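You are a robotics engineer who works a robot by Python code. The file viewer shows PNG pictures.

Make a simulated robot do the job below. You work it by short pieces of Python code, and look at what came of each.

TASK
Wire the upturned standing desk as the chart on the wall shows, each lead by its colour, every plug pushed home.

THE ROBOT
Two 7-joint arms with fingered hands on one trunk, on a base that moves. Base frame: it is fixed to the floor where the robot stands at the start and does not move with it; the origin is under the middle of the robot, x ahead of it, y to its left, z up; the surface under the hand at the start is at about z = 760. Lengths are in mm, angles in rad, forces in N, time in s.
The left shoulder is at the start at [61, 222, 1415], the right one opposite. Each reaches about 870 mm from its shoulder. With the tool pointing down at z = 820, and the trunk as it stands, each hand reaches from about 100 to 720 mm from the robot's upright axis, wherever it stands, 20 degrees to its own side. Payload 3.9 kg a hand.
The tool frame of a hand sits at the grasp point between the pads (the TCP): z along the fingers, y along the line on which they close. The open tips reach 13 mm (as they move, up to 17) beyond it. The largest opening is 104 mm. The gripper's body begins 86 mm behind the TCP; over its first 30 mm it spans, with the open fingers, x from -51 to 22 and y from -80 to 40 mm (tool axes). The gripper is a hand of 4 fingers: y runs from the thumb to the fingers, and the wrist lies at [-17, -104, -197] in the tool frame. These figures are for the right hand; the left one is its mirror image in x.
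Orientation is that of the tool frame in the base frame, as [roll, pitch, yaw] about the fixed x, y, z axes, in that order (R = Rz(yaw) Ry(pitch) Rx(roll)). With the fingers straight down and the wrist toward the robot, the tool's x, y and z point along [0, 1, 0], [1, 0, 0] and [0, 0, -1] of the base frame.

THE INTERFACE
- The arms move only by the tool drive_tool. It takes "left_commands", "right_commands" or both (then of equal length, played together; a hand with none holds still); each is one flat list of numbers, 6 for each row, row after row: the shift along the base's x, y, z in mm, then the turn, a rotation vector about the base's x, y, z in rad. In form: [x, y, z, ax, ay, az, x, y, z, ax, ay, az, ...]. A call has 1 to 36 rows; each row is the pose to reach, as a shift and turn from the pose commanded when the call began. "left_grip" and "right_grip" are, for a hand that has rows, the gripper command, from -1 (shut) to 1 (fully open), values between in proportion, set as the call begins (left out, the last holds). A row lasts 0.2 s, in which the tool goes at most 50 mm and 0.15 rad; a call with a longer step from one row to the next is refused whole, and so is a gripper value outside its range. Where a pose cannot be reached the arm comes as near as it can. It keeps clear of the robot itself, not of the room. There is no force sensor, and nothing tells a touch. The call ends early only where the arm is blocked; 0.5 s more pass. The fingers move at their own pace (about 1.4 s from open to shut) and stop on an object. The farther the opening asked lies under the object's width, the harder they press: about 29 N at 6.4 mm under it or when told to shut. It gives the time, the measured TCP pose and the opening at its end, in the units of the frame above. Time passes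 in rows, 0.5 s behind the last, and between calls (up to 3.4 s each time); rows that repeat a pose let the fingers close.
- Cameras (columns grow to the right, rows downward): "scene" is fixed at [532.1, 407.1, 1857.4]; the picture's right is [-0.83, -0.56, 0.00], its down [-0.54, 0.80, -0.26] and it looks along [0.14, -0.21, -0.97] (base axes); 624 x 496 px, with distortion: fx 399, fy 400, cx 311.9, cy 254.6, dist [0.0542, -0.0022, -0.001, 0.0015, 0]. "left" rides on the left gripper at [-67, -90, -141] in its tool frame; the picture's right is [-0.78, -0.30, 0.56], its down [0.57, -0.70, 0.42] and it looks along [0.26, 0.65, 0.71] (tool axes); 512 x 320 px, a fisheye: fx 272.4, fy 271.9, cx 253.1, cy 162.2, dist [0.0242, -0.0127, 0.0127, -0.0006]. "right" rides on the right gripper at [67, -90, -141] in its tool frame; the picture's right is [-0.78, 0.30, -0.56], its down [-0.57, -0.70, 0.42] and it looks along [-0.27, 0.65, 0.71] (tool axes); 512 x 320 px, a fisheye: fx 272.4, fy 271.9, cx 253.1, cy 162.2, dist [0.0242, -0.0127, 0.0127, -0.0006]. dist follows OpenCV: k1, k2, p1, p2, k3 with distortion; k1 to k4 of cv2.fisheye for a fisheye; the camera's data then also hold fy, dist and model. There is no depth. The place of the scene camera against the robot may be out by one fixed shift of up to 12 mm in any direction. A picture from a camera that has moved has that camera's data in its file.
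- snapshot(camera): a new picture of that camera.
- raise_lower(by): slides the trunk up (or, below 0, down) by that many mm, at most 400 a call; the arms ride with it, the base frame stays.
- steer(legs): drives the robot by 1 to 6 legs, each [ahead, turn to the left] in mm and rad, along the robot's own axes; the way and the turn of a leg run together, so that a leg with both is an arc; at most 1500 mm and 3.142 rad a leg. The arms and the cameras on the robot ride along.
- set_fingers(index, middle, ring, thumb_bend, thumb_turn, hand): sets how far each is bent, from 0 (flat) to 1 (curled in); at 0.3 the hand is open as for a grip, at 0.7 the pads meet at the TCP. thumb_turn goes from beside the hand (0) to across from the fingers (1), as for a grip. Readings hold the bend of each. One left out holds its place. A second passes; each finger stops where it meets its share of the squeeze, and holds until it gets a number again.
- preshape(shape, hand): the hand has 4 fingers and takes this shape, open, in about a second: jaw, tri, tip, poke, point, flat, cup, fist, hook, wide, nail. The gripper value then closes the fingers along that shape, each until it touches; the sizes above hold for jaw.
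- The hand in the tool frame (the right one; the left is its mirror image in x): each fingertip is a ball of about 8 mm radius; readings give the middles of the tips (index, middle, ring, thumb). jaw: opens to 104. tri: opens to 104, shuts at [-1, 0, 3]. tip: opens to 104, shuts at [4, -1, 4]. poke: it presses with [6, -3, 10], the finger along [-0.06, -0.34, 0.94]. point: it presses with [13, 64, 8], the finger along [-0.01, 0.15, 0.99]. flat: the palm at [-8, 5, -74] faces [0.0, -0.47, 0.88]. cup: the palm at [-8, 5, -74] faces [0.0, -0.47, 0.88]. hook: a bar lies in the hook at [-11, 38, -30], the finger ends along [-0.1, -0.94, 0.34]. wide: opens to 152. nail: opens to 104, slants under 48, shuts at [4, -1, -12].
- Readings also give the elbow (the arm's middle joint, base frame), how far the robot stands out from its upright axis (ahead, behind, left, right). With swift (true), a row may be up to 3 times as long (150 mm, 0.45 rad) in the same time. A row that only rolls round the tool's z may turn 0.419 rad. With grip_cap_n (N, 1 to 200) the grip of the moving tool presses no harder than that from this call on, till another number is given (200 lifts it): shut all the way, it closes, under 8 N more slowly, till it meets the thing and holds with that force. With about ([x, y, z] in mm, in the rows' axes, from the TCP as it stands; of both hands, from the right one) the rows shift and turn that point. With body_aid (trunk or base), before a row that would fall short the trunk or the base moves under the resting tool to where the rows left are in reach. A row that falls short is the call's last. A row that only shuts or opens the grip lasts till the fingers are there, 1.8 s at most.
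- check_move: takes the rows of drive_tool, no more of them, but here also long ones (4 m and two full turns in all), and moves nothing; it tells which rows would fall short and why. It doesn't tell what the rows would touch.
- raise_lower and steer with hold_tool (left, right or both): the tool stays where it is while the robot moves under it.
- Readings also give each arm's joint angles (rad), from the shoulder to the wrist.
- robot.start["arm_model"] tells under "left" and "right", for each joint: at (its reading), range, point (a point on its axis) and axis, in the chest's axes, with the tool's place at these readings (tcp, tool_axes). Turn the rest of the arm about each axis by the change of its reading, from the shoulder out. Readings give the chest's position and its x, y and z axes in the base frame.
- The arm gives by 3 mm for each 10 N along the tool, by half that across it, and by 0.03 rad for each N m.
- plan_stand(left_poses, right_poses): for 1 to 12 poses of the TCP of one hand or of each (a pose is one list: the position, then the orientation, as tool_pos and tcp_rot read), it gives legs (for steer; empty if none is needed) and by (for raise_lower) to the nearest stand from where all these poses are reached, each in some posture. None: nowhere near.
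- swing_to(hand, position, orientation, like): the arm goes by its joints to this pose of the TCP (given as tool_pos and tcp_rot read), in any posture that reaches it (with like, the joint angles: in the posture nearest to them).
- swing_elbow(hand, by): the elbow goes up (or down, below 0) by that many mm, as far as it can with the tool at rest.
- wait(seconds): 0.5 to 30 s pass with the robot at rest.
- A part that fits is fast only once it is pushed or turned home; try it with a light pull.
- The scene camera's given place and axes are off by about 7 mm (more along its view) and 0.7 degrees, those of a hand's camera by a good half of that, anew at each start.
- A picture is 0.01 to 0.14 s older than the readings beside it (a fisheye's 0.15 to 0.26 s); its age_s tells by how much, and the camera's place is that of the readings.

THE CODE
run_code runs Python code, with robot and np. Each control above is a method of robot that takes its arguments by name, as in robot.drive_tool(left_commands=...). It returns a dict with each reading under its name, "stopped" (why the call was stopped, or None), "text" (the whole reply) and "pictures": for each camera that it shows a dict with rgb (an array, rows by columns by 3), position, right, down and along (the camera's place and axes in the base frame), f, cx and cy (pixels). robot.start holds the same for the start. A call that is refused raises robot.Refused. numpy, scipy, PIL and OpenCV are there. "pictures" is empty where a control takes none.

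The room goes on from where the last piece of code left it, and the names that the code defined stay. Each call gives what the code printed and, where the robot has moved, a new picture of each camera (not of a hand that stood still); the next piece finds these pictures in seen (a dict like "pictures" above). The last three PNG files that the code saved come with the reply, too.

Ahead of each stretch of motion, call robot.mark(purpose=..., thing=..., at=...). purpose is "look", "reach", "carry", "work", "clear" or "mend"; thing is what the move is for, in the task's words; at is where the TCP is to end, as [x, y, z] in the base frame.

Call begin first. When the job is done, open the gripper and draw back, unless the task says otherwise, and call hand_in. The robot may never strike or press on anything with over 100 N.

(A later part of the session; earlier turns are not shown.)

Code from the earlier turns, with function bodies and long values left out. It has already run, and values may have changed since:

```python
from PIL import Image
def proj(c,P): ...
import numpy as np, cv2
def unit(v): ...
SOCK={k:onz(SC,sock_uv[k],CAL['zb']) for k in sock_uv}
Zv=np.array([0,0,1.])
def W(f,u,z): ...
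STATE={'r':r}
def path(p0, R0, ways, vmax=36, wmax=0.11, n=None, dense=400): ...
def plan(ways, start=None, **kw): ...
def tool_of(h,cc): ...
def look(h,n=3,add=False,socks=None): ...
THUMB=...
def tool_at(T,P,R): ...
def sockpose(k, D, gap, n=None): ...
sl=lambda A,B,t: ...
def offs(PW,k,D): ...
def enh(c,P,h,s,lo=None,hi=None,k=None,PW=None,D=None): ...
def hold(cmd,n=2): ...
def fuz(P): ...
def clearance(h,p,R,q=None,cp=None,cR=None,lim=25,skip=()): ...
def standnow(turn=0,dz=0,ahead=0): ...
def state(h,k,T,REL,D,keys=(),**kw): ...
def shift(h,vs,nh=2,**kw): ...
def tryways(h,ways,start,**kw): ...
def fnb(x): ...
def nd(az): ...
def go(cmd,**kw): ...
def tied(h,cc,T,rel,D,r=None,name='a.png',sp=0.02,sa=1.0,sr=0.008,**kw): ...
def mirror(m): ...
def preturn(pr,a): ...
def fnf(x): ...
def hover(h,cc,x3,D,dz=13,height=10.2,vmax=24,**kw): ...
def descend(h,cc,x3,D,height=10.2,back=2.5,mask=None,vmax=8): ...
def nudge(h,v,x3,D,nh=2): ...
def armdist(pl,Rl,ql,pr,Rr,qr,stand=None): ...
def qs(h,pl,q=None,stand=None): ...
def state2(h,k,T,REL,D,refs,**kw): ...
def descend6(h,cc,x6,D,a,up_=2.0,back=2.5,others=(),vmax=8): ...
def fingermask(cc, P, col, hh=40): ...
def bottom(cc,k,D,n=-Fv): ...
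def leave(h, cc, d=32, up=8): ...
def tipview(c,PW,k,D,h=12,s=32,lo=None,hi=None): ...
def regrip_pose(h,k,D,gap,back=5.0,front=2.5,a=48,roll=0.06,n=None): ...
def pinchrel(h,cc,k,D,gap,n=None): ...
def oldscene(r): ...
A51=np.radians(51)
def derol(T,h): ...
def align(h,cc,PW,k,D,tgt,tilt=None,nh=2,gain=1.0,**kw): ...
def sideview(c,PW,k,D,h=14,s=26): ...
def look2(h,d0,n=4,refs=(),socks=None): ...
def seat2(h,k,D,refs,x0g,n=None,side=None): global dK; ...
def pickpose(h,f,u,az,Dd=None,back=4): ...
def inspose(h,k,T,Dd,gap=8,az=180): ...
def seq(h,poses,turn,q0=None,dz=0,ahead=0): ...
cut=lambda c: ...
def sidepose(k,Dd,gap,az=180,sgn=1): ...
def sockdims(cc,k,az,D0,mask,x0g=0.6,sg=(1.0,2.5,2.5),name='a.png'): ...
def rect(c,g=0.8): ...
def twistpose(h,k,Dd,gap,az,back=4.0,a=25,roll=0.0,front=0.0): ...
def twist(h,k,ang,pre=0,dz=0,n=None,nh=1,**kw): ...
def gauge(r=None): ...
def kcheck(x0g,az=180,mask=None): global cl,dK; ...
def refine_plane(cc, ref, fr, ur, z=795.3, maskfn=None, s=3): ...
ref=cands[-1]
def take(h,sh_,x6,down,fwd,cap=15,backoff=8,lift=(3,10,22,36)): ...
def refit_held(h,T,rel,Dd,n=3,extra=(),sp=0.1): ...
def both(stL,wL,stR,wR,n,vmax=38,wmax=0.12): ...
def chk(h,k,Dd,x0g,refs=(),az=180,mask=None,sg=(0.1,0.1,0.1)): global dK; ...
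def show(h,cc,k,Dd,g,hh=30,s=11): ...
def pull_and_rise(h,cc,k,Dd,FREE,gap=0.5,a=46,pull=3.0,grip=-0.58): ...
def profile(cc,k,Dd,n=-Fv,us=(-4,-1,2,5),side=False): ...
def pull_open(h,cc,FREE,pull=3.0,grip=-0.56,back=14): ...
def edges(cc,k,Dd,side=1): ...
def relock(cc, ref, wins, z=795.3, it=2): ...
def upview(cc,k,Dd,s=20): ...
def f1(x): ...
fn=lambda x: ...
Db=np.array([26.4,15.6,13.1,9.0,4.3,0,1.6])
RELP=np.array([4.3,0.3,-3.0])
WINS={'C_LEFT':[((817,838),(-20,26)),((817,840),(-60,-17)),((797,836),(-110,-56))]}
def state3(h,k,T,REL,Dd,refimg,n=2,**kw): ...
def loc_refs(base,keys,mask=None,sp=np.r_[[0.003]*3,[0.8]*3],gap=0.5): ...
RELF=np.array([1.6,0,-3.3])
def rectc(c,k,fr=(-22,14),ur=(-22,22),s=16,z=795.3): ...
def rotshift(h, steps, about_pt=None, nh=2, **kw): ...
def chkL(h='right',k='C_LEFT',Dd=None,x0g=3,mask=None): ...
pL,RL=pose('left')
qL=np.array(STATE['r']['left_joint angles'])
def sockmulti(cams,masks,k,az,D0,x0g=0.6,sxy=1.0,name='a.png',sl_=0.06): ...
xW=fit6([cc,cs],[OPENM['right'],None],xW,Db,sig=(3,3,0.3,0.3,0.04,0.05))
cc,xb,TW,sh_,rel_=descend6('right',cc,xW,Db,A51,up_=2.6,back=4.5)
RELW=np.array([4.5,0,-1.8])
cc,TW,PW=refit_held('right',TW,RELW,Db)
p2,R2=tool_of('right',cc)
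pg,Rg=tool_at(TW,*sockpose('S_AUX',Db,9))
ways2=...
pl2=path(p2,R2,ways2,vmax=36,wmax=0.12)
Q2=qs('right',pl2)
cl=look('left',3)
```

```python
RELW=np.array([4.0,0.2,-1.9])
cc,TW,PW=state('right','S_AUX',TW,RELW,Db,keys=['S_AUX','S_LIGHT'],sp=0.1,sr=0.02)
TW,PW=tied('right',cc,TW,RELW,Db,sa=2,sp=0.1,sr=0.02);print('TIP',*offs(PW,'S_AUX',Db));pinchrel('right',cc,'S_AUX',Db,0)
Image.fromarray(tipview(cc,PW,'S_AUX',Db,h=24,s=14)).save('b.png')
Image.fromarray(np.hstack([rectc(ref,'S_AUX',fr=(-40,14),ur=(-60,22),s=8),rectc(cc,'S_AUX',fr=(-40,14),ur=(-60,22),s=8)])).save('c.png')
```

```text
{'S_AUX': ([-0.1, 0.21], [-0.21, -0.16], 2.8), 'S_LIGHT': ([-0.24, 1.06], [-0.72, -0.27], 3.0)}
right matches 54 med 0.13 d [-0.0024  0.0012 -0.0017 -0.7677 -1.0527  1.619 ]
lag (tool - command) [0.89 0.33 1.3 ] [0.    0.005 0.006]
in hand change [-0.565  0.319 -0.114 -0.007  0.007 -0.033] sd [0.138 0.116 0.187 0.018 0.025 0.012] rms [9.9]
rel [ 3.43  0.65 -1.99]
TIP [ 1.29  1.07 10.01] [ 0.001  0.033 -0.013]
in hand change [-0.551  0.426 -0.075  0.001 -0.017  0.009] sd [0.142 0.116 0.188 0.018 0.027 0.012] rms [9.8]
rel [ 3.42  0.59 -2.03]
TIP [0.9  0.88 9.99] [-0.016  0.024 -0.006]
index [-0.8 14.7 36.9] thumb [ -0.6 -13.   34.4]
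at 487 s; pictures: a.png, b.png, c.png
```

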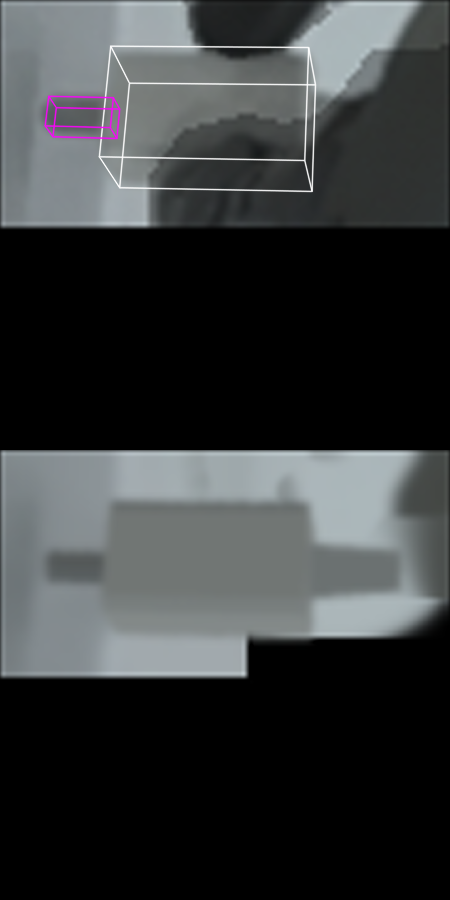

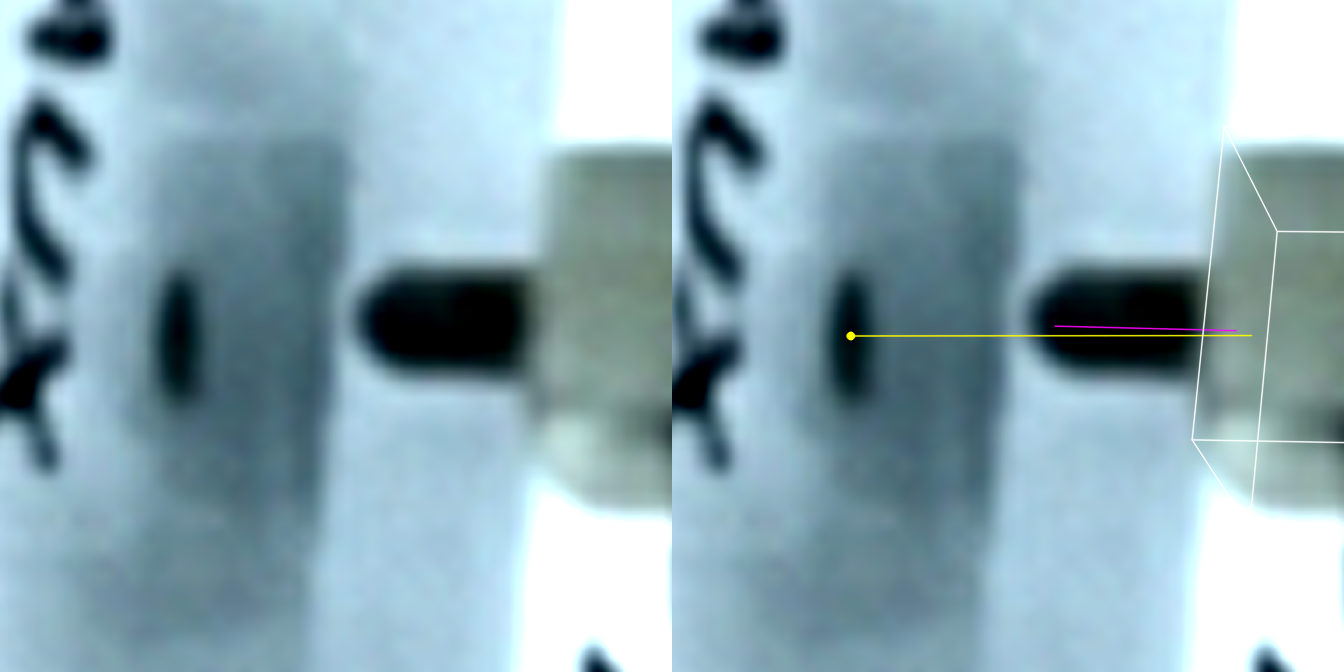

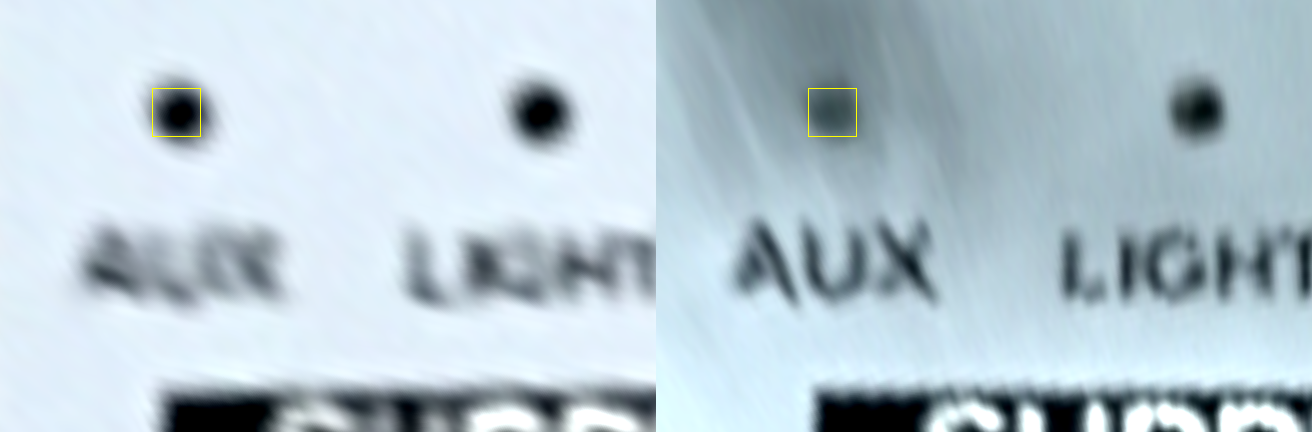

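```python
refS=cc
WINS['S_AUX']=[((820,838),(238,270)),((820,856),(186,230)),((797,816),(180,262))]
robot.mark(purpose='work',thing='white plug into SUPPLY AUX',at=[float(v) for v in pg-Zv*18])
r=align('right',cc,PW,'S_AUX',Db,(0,-0.2,3.3),tilt=(0,0.012,0))
cc,TW2,PW=state3('right','S_AUX',TW,RELW,Db,refS)
```

```text
move [-0.9  -0.71 -6.69] turn [-0.012 -0.     0.   ]
t 487.4 stopped None chest [189.2, 22.1, 1176.0] base [189.2, 24.1, 0.569]
right [766.6, 441.3, 829.9] [847.4 253.7] [2.746, 0.822, 2.866] open 12.9 q [0.651, 0.204, -0.925, 1.169, -0.499, -0.569, 0.393] elbow [540.2, -34.1, 956.8] tips [7.7, 11.8, 1.9] [-0.1, -15.0, 2.6]
right matches 56 med 0.15 d [-0.001  -0.0003  0.0006 -0.6783 -0.3856  0.4567]
  win -0.35 -0.12 0.96
  win -0.28 0.15 0.98
  win -0.18 -0.05 0.99
lag [ 1.56 -0.54  1.39] gauge [1. 3.]
in hand change [-0.377  0.496 -0.133 -0.008  0.023  0.012] sd [0.12  0.106 0.179 0.018 0.024 0.011] rms [8.2]
rel [ 3.68  0.67 -1.94]
in hand change [-0.335  0.414 -0.142 -0.006  0.01  -0.003] sd [0.129 0.106 0.178 0.018 0.023 0.011] rms [8.2]
rel [ 3.68  0.64 -2.  ]
TIP [ 1.42 -1.37  3.48] [0.02  0.007 0.008]
index [-0.9 13.  30.2] thumb [ -1.3 -14.8  28.5]
at 487 s; pictures: scene, right, b.png
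```

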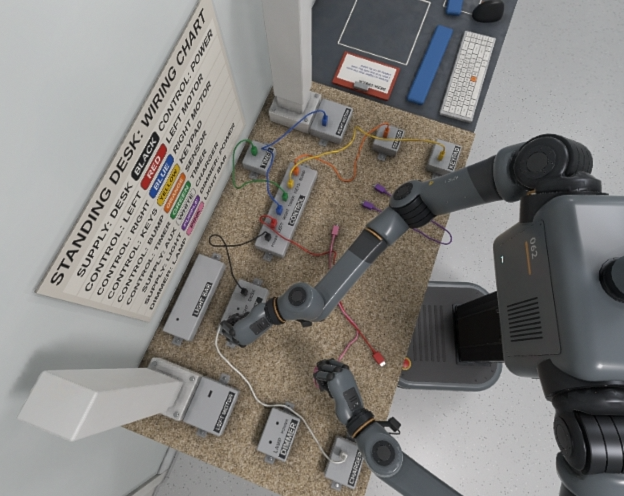

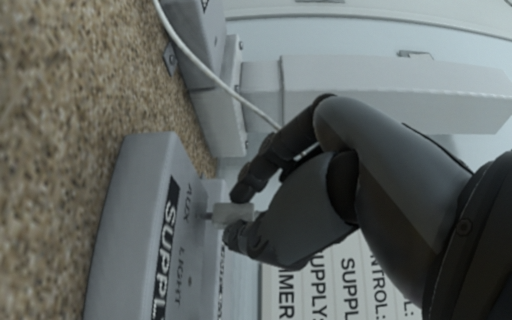

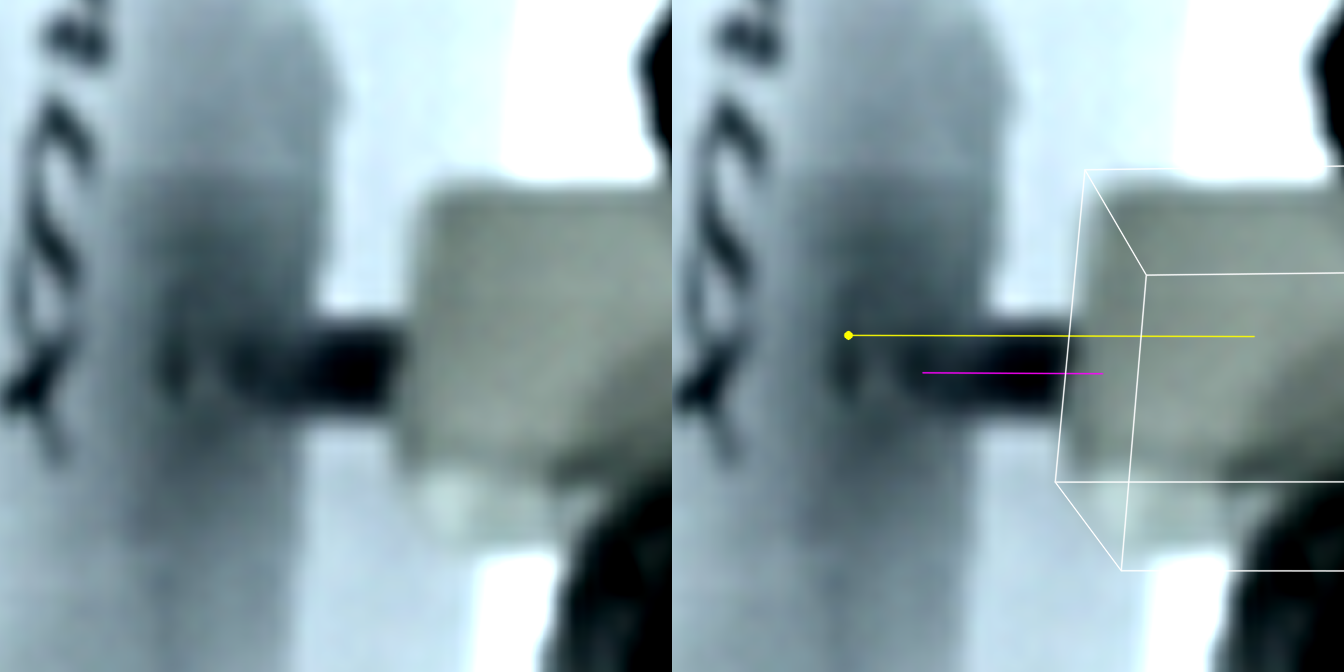

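```python
r=shift('right',[W(-0.9,0.9,-0.8),W(-1.1,1.1,-1.8)],nh=2)
cc,TW2,PW=state3('right','S_AUX',TW,RELW,Db,refS)
```

```text
t 488.5 stopped None chest [189.2, 22.0, 1176.0] base [189.2, 24.1, 0.569]
right [763.7, 442.1, 829.6] [844.8 255.1] [2.746, 0.822, 2.866] open 12.9 q [0.649, 0.202, -0.925, 1.169, -0.503, -0.571, 0.394] elbow [540.2, -34.1, 956.8] tips [7.7, 11.8, 1.9] [-0.1, -15.0, 2.6]
right matches 53 med 0.11 d [-0.0034 -0.0002  0.0008 -0.7673 -0.3296  1.4175]
  win -0.18 -0.12 0.93
  win -0.38 -0.08 0.97
  win -0.32 -0.02 0.99
lag [ 1.07 -0.56  2.79] gauge [1. 2.]
in hand change [-0.338  0.476 -0.142 -0.007  0.001  0.023] sd [0.118 0.107 0.182 0.018 0.024 0.011] rms [8.3]
rel [ 3.68  0.6  -2.03]
in hand change [-0.363  0.391 -0.163 -0.01   0.019 -0.008] sd [0.117 0.108 0.182 0.018 0.025 0.011] rms [8.3]
rel [ 3.67  0.64 -1.99]
TIP [-0.52 -0.43  3.08] [ 0.007  0.001 -0.002]
index [-2.6 14.1 29.8] thumb [ -2.8 -13.7  28.1]
at 489 s; pictures: scene, b.png
```

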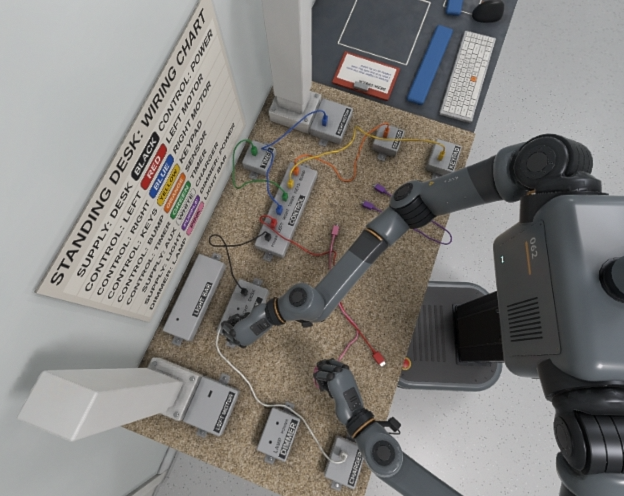

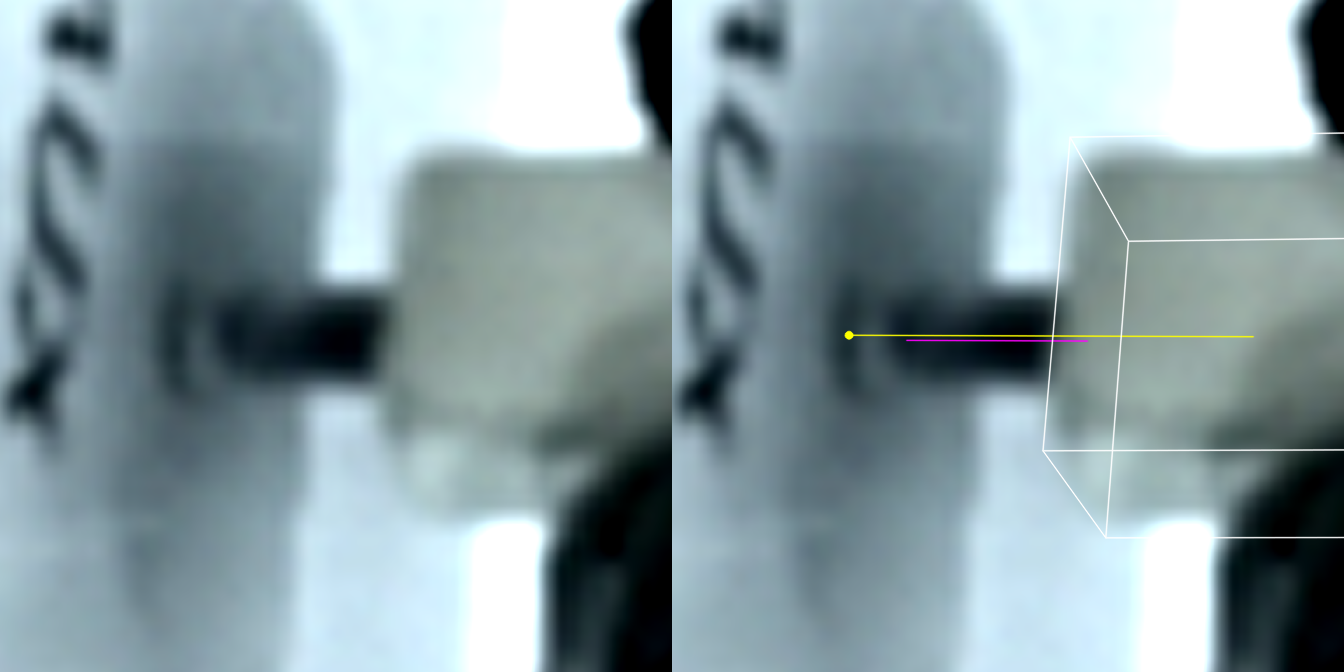

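```python
r=shift('right',[W(0.3,0.2,-2),W(0.4,0.2,-5),W(0.5,0.0,-8)],nh=2)
cc,TW2,PW=state3('right','S_AUX',TW,RELW,Db,refS)
```

```text
t 489.8 stopped None chest [188.7, 21.6, 1175.7] base [189.1, 24.1, 0.569]
right [763.4, 443.2, 825.6] [844.7 256.2] [2.739, 0.824, 2.862] open 12.3 q [0.644, 0.188, -0.92, 1.141, -0.538, -0.548, 0.419] elbow [539.9, -31.1, 954.2] tips [7.8, 11.7, 4.5] [-2.8, -12.5, 2.1]
right matches 45 med 0.11 d [-0.0022  0.0003 -0.0001 -0.9737 -0.6681  0.0746]
  win 0.18 0.12 0.92
  win 0.15 0.22 0.75
  win 0.08 0.08 0.95
lag [-0.86  0.78  6.19] gauge [-9. -3.]
in hand change [-2.661 -0.075 -0.055 -0.004  0.102  0.111] sd [0.112 0.105 0.185 0.019 0.022 0.011] rms [7.2]
rel [ 1.54 -0.03 -1.81]
in hand change [-2.508 -0.246 -0.027 -0.007 -0.035  0.019] sd [0.108 0.107 0.182 0.019 0.021 0.011] rms [7.1]
rel [ 1.42 -0.06 -1.98]
TIP [ 0.95 -0.35  1.6 ] [ 0.052 -0.112  0.007]
index [-2.  15.4 23.5] thumb [ -2.5 -10.9  26.4]
at 490 s; pictures: scene, right, b.png
```

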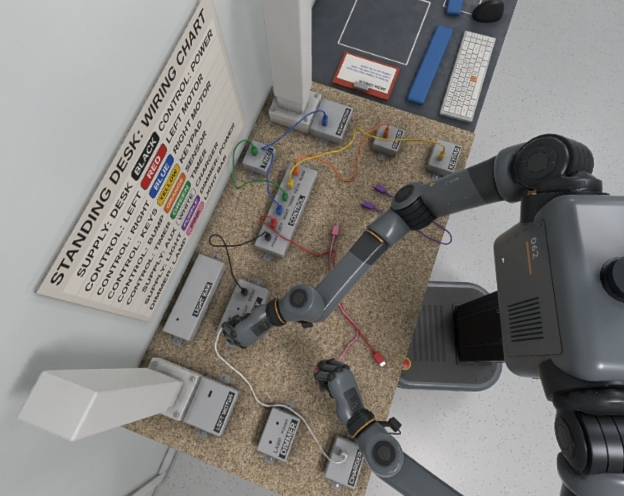

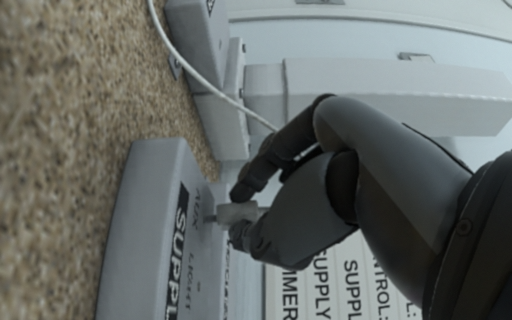

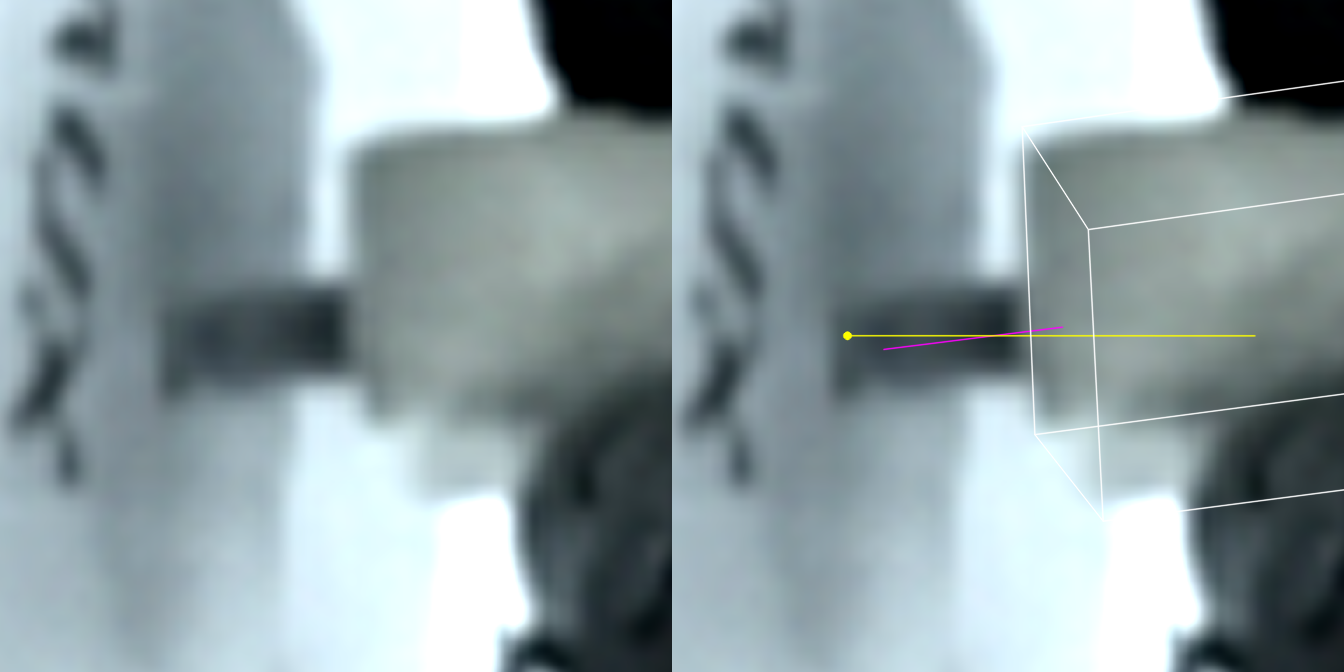

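```python
cc=look('right',12);cc=relock(cc,refS,WINS['S_AUX'])
def pinview(c,k,s=40,z0=-3,z1=12,w=6):
    # picture on the vertical plane through the socket that faces the camera
    d=np.array(c['position'])-SOCK[k];d[2]=0;d=unit(d);l=np.cross(Zv,d)
    zz=np.arange(z1,z0,-1/s);ll=np.arange(-w,w,1/s);P=SOCK[k]+l*ll[None,:,None]+Zv*zz[:,None,None];uv=proj(c,P).astype(np.float32)
    im=cv2.remap(c['rgb'].astype(np.float32),uv[...,0],uv[...,1],cv2.INTER_CUBIC).mean(2);lo,hi=np.percentile(im,0.5),np.percentile(im,75)
    im=np.clip((im-lo)/(hi-lo)*255,0,255).astype(np.uint8);im=np.dstack([im]*3).copy()
    cv2.drawMarker(im,(int(w*s),int(z1*s)),(255,255,0),cv2.MARKER_CROSS,14,1)
    for z_ in range(0,z1,2): cv2.line(im,(0,int((z1-z_)*s)),(15,int((z1-z_)*s)),(255,0,0),1)
    return im
Image.fromarray(np.hstack([pinview(refS,'S_AUX',z1=21,s=36),pinview(cc,'S_AUX',z1=21,s=36)])).save('a.png')
print(np.round(fuz(np.array(cc['position'])-SOCK['S_AUX']),1))
```

```text
right matches 44 med 0.11 d [-0.0018  0.0003 -0.     -1.014  -0.6062  0.127 ]
  win 0.18 0.12 0.92
  win 0.12 0.25 0.74
  win -0.02 0.08 0.95
[-169.5  -61.9   48.6]
at 490 s; pictures: a.png
```

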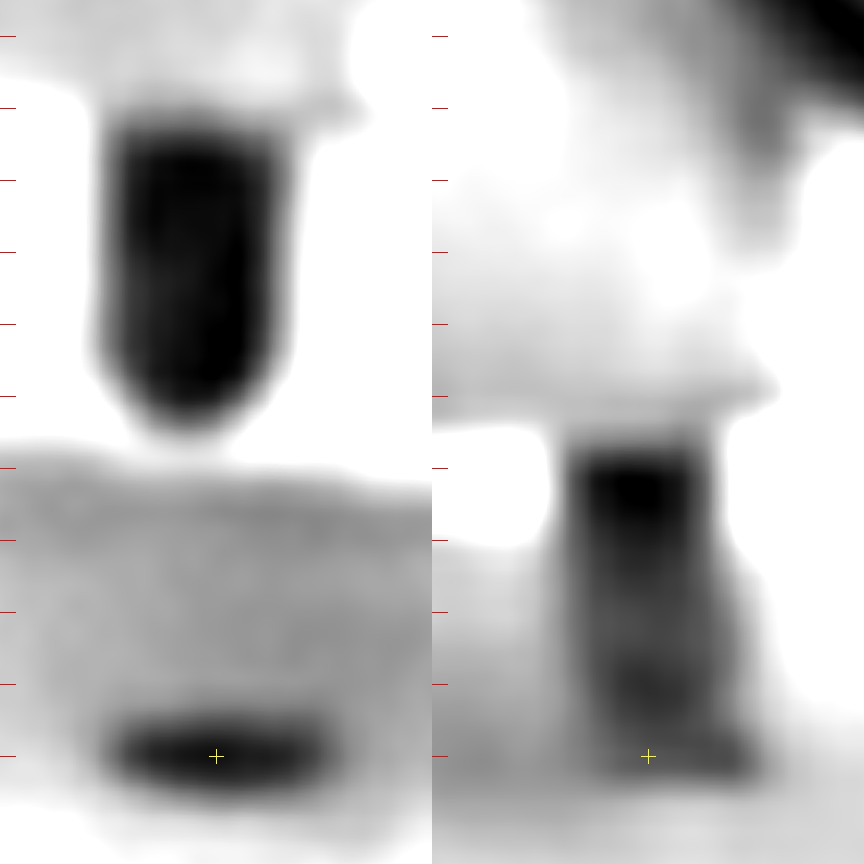

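```python
robot.mark(purpose='mend',thing='white plug into SUPPLY AUX',at=[float(v) for v in STATE['cmd'][0]+W(-2,0,0)])
r=shift('right',[W(-0.6,0.3,4),W(-1.4,0,7.0),W(-2.0,-0.4,7.0)],nh=2)
cc,TW2,PW=state3('right','S_AUX',TW,RELW,Db,refS)
Image.fromarray(np.hstack([pinview(refS,'S_AUX',z1=21,s=36),pinview(cc,'S_AUX',z1=21,s=36)])).save('a.png')
```

```text
t 490.9 stopped None chest [188.9, 21.3, 1175.5] base [189.2, 24.2, 0.569]
right [763.3, 440.2, 827.8] [843.9 253.3] [2.746, 0.822, 2.867] open 12.4 q [0.644, 0.199, -0.923, 1.168, -0.51, -0.569, 0.396] elbow [542.3, -31.5, 953.7] tips [7.7, 11.6, 3.8] [-0.5, -15.3, 2.6]
right matches 53 med 0.13 d [-0.0041 -0.0002  0.0012 -0.7728 -0.7146  0.842 ]
  win -0.12 -0.15 0.93
  win -0.38 -0.08 0.96
  win -0.22 -0.12 0.99
lag [ 1.05 -0.39  2.14] gauge [2. 3.]
in hand change [-1.592 -0.011 -0.053 -0.003  0.034  0.012] sd [0.121 0.124 0.183 0.018 0.023 0.012] rms [7.4]
rel [ 2.47  0.17 -1.87]
in hand change [-1.65  -0.03  -0.124 -0.013  0.065 -0.031] sd [0.117 0.119 0.18  0.018 0.022 0.013] rms [7.4]
rel [ 2.47  0.27 -1.86]
TIP [ 0.54 -0.01  2.34] [0.085 0.028 0.046]
index [-2.6 13.7 26.9] thumb [ -4.2 -14.4  26.7]
at 491 s; pictures: scene, right, b.png, a.png
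```

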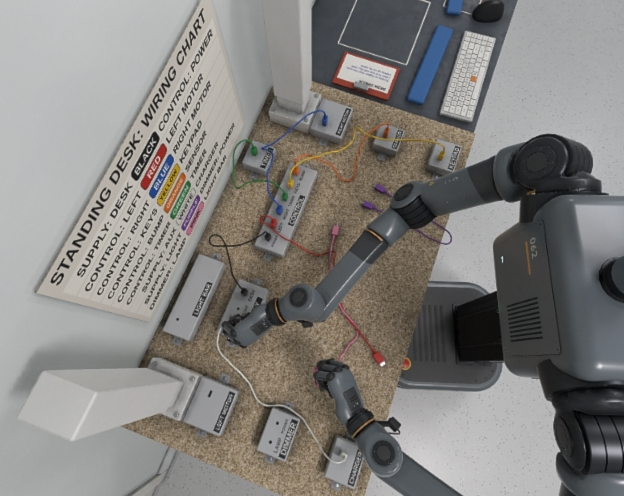

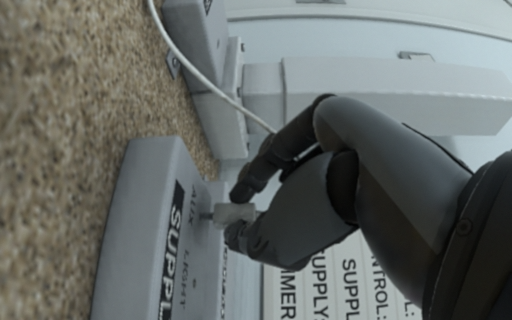

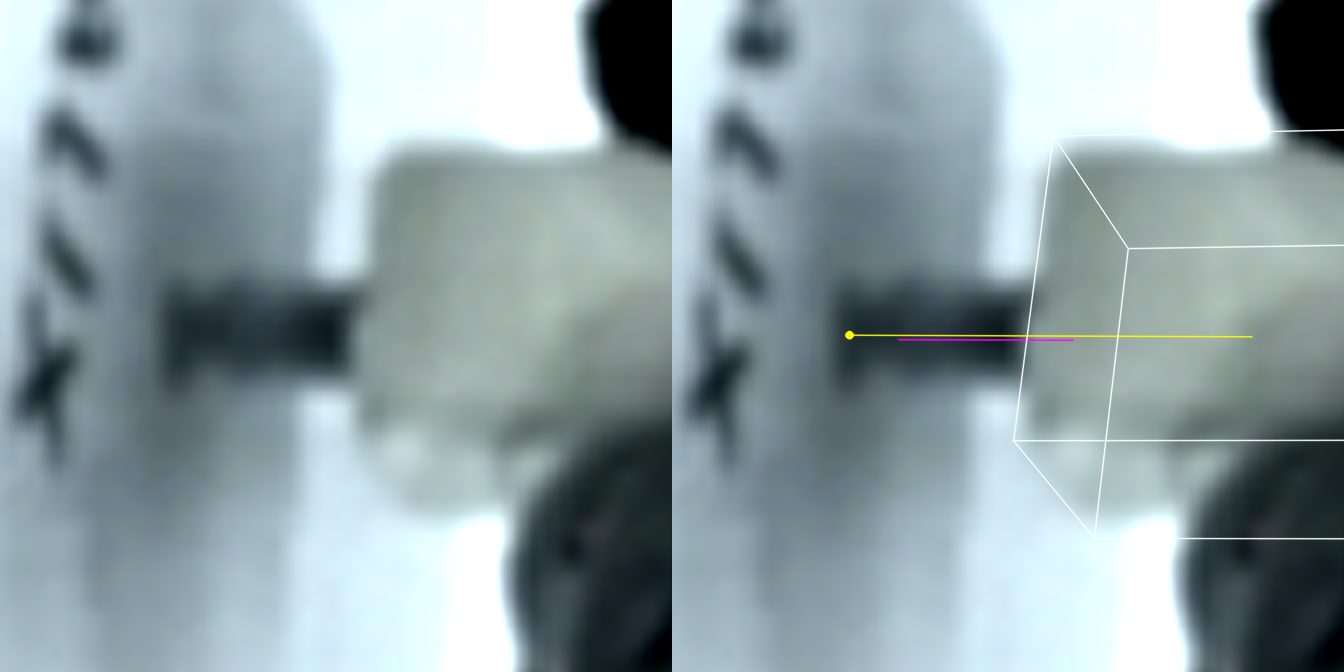

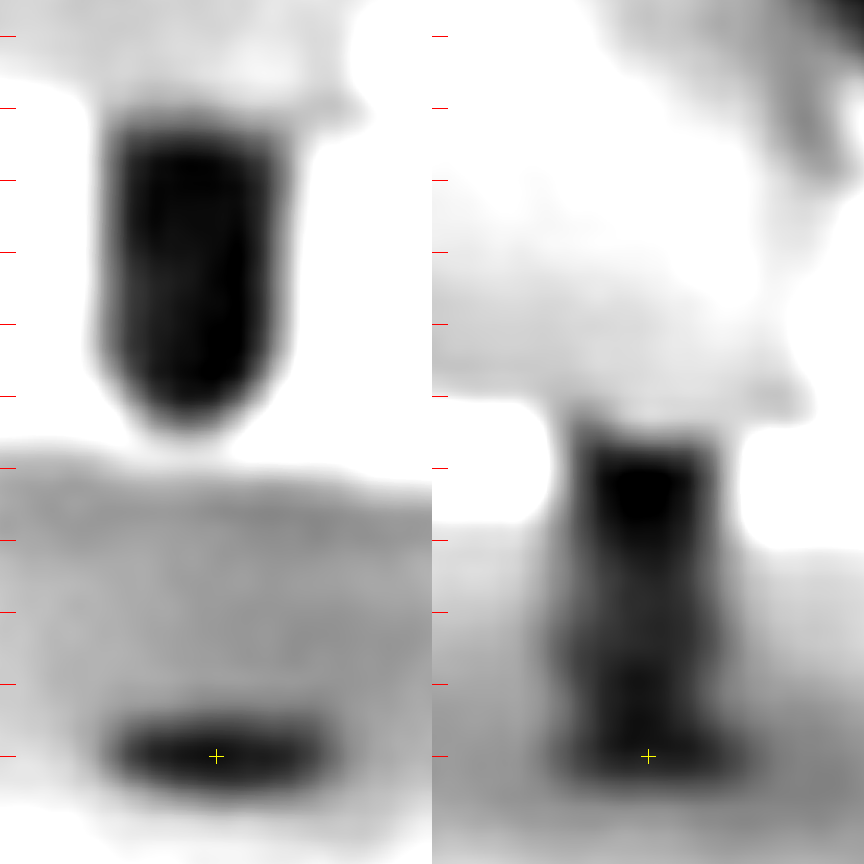

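```python
RELW=np.array([2.5,0.2,-1.9])
r=align('right',cc,PW,'S_AUX',Db,(-1.0,-0.4,2.8),tilt=(0.085,0.015,0))
cc,TW,PW=state3('right','S_AUX',TW2,RELW,Db,refS)
Image.fromarray(np.hstack([pinview(refS,'S_AUX',z1=21,s=36),pinview(cc,'S_AUX',z1=21,s=36)])).save('a.png')
```

```text
move [0.97 0.06 0.68] turn [-0.015  0.085  0.   ]
t 491.9 stopped None chest [188.8, 21.2, 1175.5] base [189.2, 24.1, 0.569]
right [764.7, 440.9, 830.4] [845.5 253.7] [2.815, 0.756, 2.915] open 13.2 q [0.684, 0.22, -0.941, 1.204, -0.309, -0.62, 0.298] elbow [551.2, -33.1, 965.1] tips [7.7, 11.6, 3.8] [-1.2, -15.0, 2.8]
right matches 57 med 0.11 d [-0.001  -0.0006 -0.0002 -1.4559 -0.9717  0.3854]
  win -0.22 -0.15 0.95
  win -0.22 -0.05 0.99
  win -0.18 -0.08 0.99
lag [ 1.08 -0.67  2.58] gauge [1. 2.]
in hand change [-0.004  0.236 -0.02   0.005 -0.041  0.052] sd [0.141 0.121 0.188 0.018 0.026 0.014] rms [8.2]
rel [ 2.43  0.3  -2.02]
in hand change [-0.019  0.181 -0.073  0.004  0.018 -0.008] sd [0.135 0.126 0.186 0.017 0.023 0.013] rms [8.2]
rel [ 2.51  0.39 -1.93]
TIP [-1.04 -1.7   3.39] [-0.02  -0.026  0.034]
index [-2.1 13.4 27.8] thumb [ -2.9 -14.6  28.4]
at 492 s; pictures: scene, right, b.png, a.png
```

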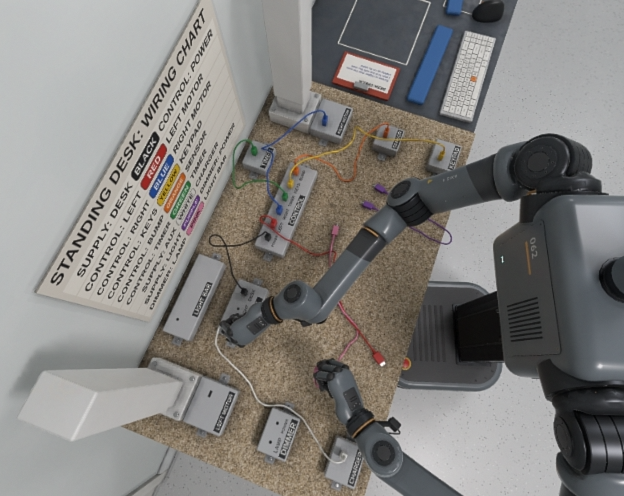

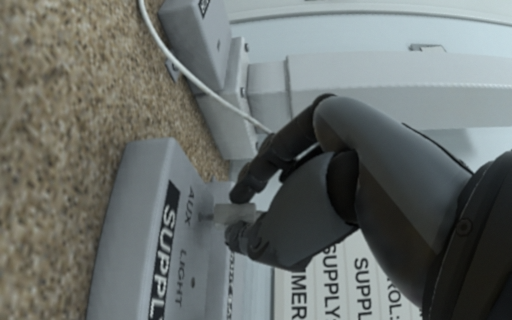

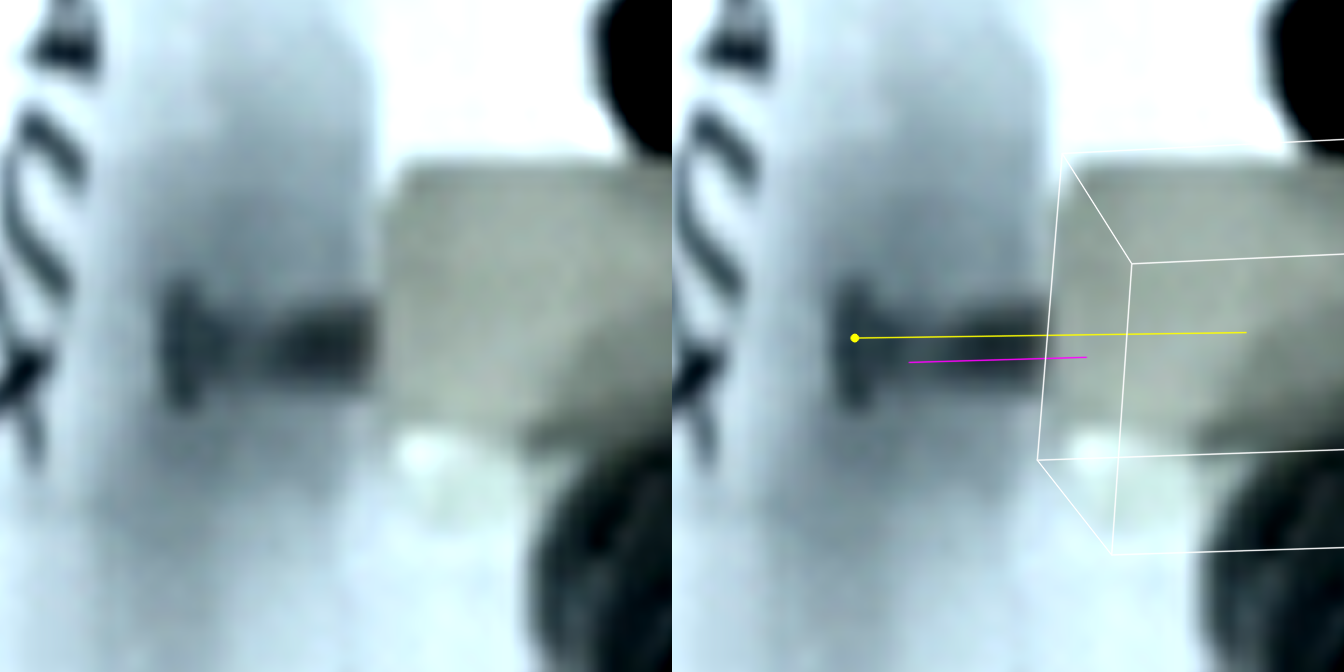

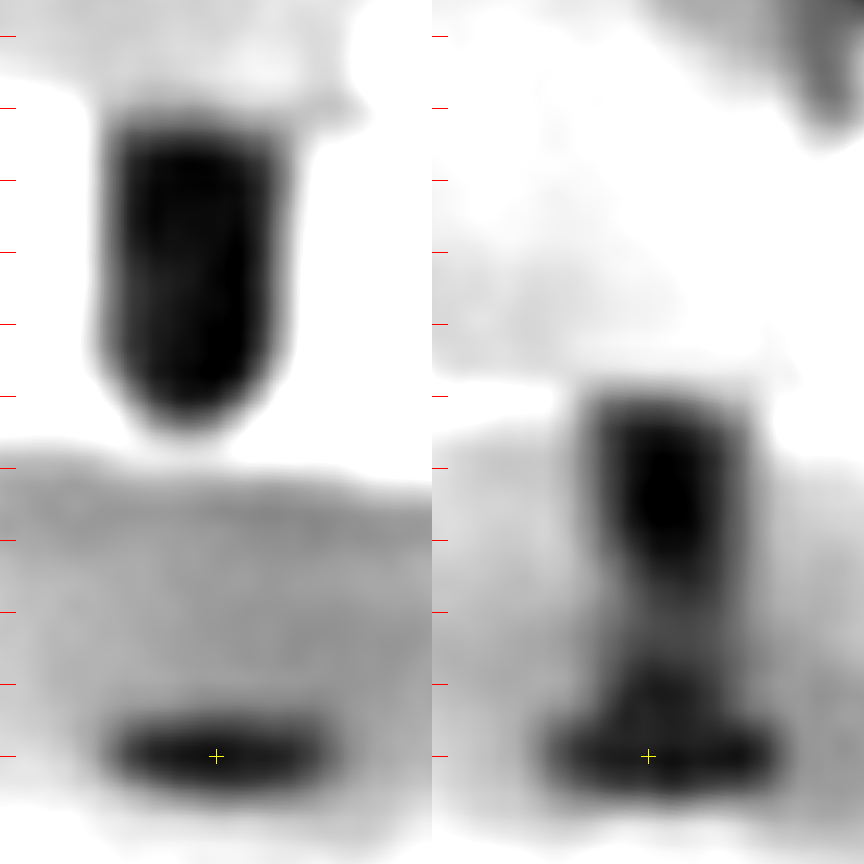

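```python
robot.mark(purpose='work',thing='white plug into SUPPLY AUX',at=[float(v) for v in STATE['cmd'][0]-Zv*12])
r=shift('right',[W(0,0.1,-1.5),W(0,0.0,-3.5),W(0.1,-0.4,-5.5)],nh=2)
cc,TW2,PW=state3('right','S_AUX',TW,RELW,Db,refS)
Image.fromarray(np.hstack([pinview(refS,'S_AUX',z1=21,s=36),pinview(cc,'S_AUX',z1=21,s=36)])).save('a.png')
```

```text
t 493.4 stopped None chest [188.5, 21.0, 1175.5] base [189.2, 24.1, 0.569]
right [763.0, 440.8, 825.7] [843.8 254. ] [2.813, 0.757, 2.916] open 12.3 q [0.679, 0.213, -0.939, 1.185, -0.328, -0.604, 0.311] elbow [549.7, -27.4, 964.0] tips [7.7, 11.6, 3.8] [-1.7, -13.9, 1.7]
right matches 54 med 0.12 d [-0.0028 -0.0003 -0.     -1.1463 -0.4441  1.9054]
  win -0.15 -0.12 0.94
  win -0.15 0.12 0.98
  win -0.08 0.05 1.0
lag [1.04 0.14 3.38] gauge [-3.  1.]
in hand change [-0.403  0.291 -0.057 -0.007  0.032  0.006] sd [0.114 0.127 0.181 0.018 0.019 0.011] rms [6.8]
rel [ 2.16  0.49 -1.89]
in hand change [-0.316  0.231 -0.068 -0.01  -0.021  0.004] sd [0.11  0.128 0.18  0.018 0.02  0.012] rms [6.3]
rel [ 2.14  0.44 -2.01]
TIP [-0.75 -1.12 -0.23] [-0.009 -0.036  0.029]
index [-2.  13.8 23.1] thumb [ -3.1 -13.3  25.1]
at 493 s; pictures: scene, right, b.png, a.png
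```

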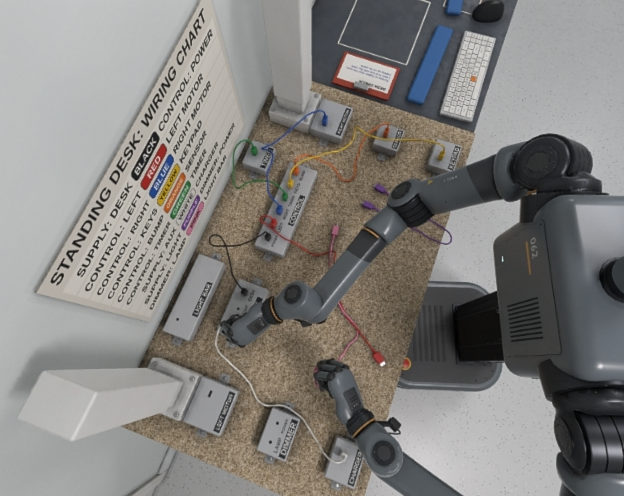

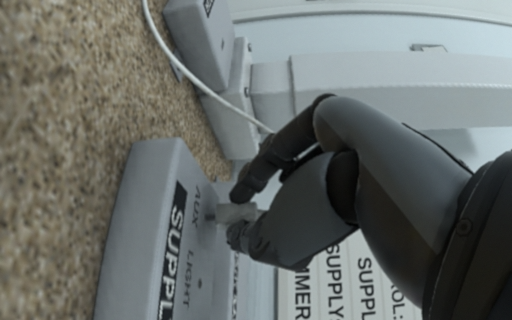

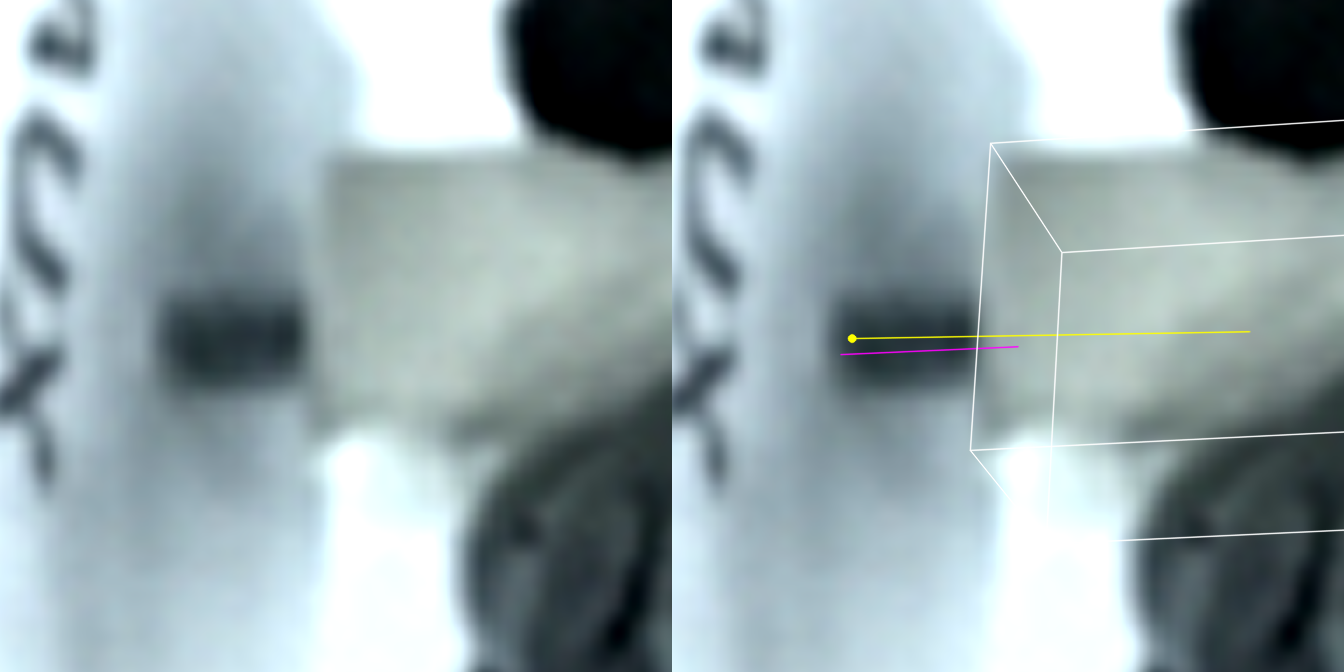

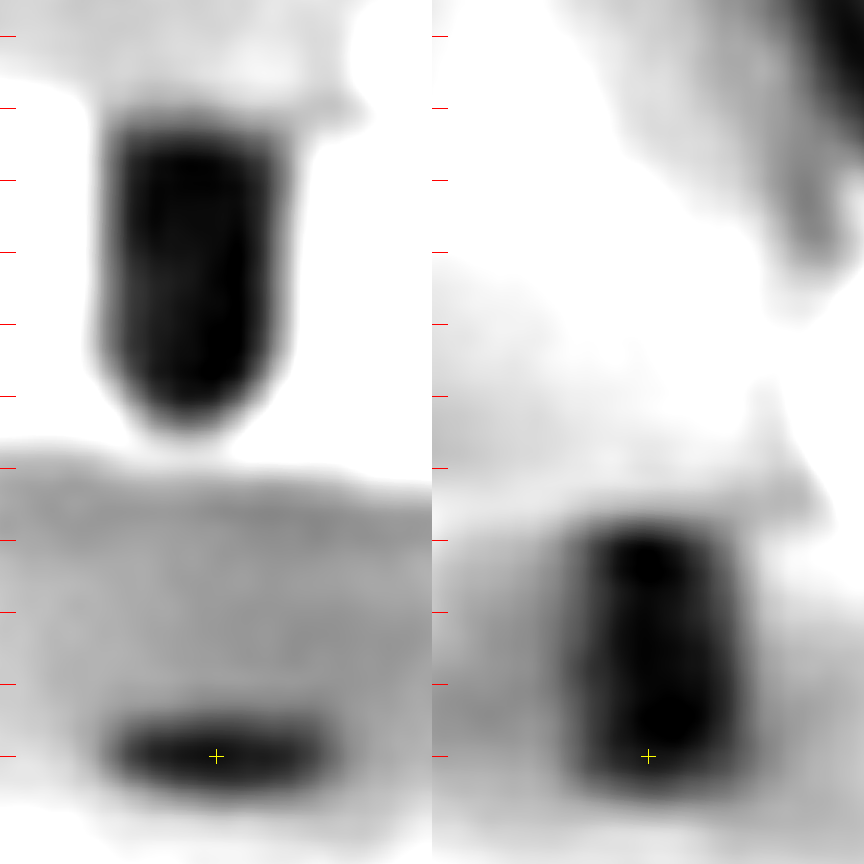

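```python
r=shift('right',[W(0.3,-0.6,-2.5),W(0.6,-1.4,-5.5)],nh=2)
def st4(h,k,T,REL,Dd,rf,x0g):
    cc=look(h,6);cc=relock(cc,rf,WINS[k])
    x=sockdims(cc,k,180,Dd,THUMB[h],x0g=x0g,sg=(0.1,0.1,0.1));pinchrel(h,cc,k,Dd,0)
    print('lag',np.round(fuz(tool_of(h,cc)[0]-STATE['cmd'][0]),2),'gauge',gauge())
    Image.fromarray(np.hstack([upview(cc,k,Dd),cv2.resize(enh(cc,SOCK[k]+Zv*16,36,11),(800,800))])).save('b.png');return cc,x
cc,x=st4('right','S_AUX',TW,RELW,Db,refS,4)
```

```text
t 494.3 stopped None chest [188.3, 21.3, 1175.6] base [189.2, 24.1, 0.569]
right [763.0, 441.9, 823.6] [844.  255.1] [2.811, 0.755, 2.915] open 12.1 q [0.677, 0.204, -0.935, 1.168, -0.346, -0.59, 0.321] elbow [544.8, -27.2, 965.6] tips [7.7, 11.6, 3.8] [-2.9, -13.0, 1.5]
right matches 52 med 0.16 d [-0.0009  0.0017 -0.0009 -1.7611 -0.2218  1.3995]
  win -0.25 -0.15 0.94
  win -0.45 0.15 0.91
  win -0.22 -0.08 0.97
gap 7.93 rest [-0.021  0.14   0.028  0.072  0.057] dims [26.4 15.6 13.1] sd [0.16 0.19 0.14 0.02 0.01 0.04 0.09 0.1  0.1 ] rms 8.4
index [-2.8 15.1 20.8] thumb [ -3.  -11.6  23.9]
lag [-0.36  2.82  6.56] gauge [-11.  -4.]
at 494 s; pictures: scene, a.png, b.png
```

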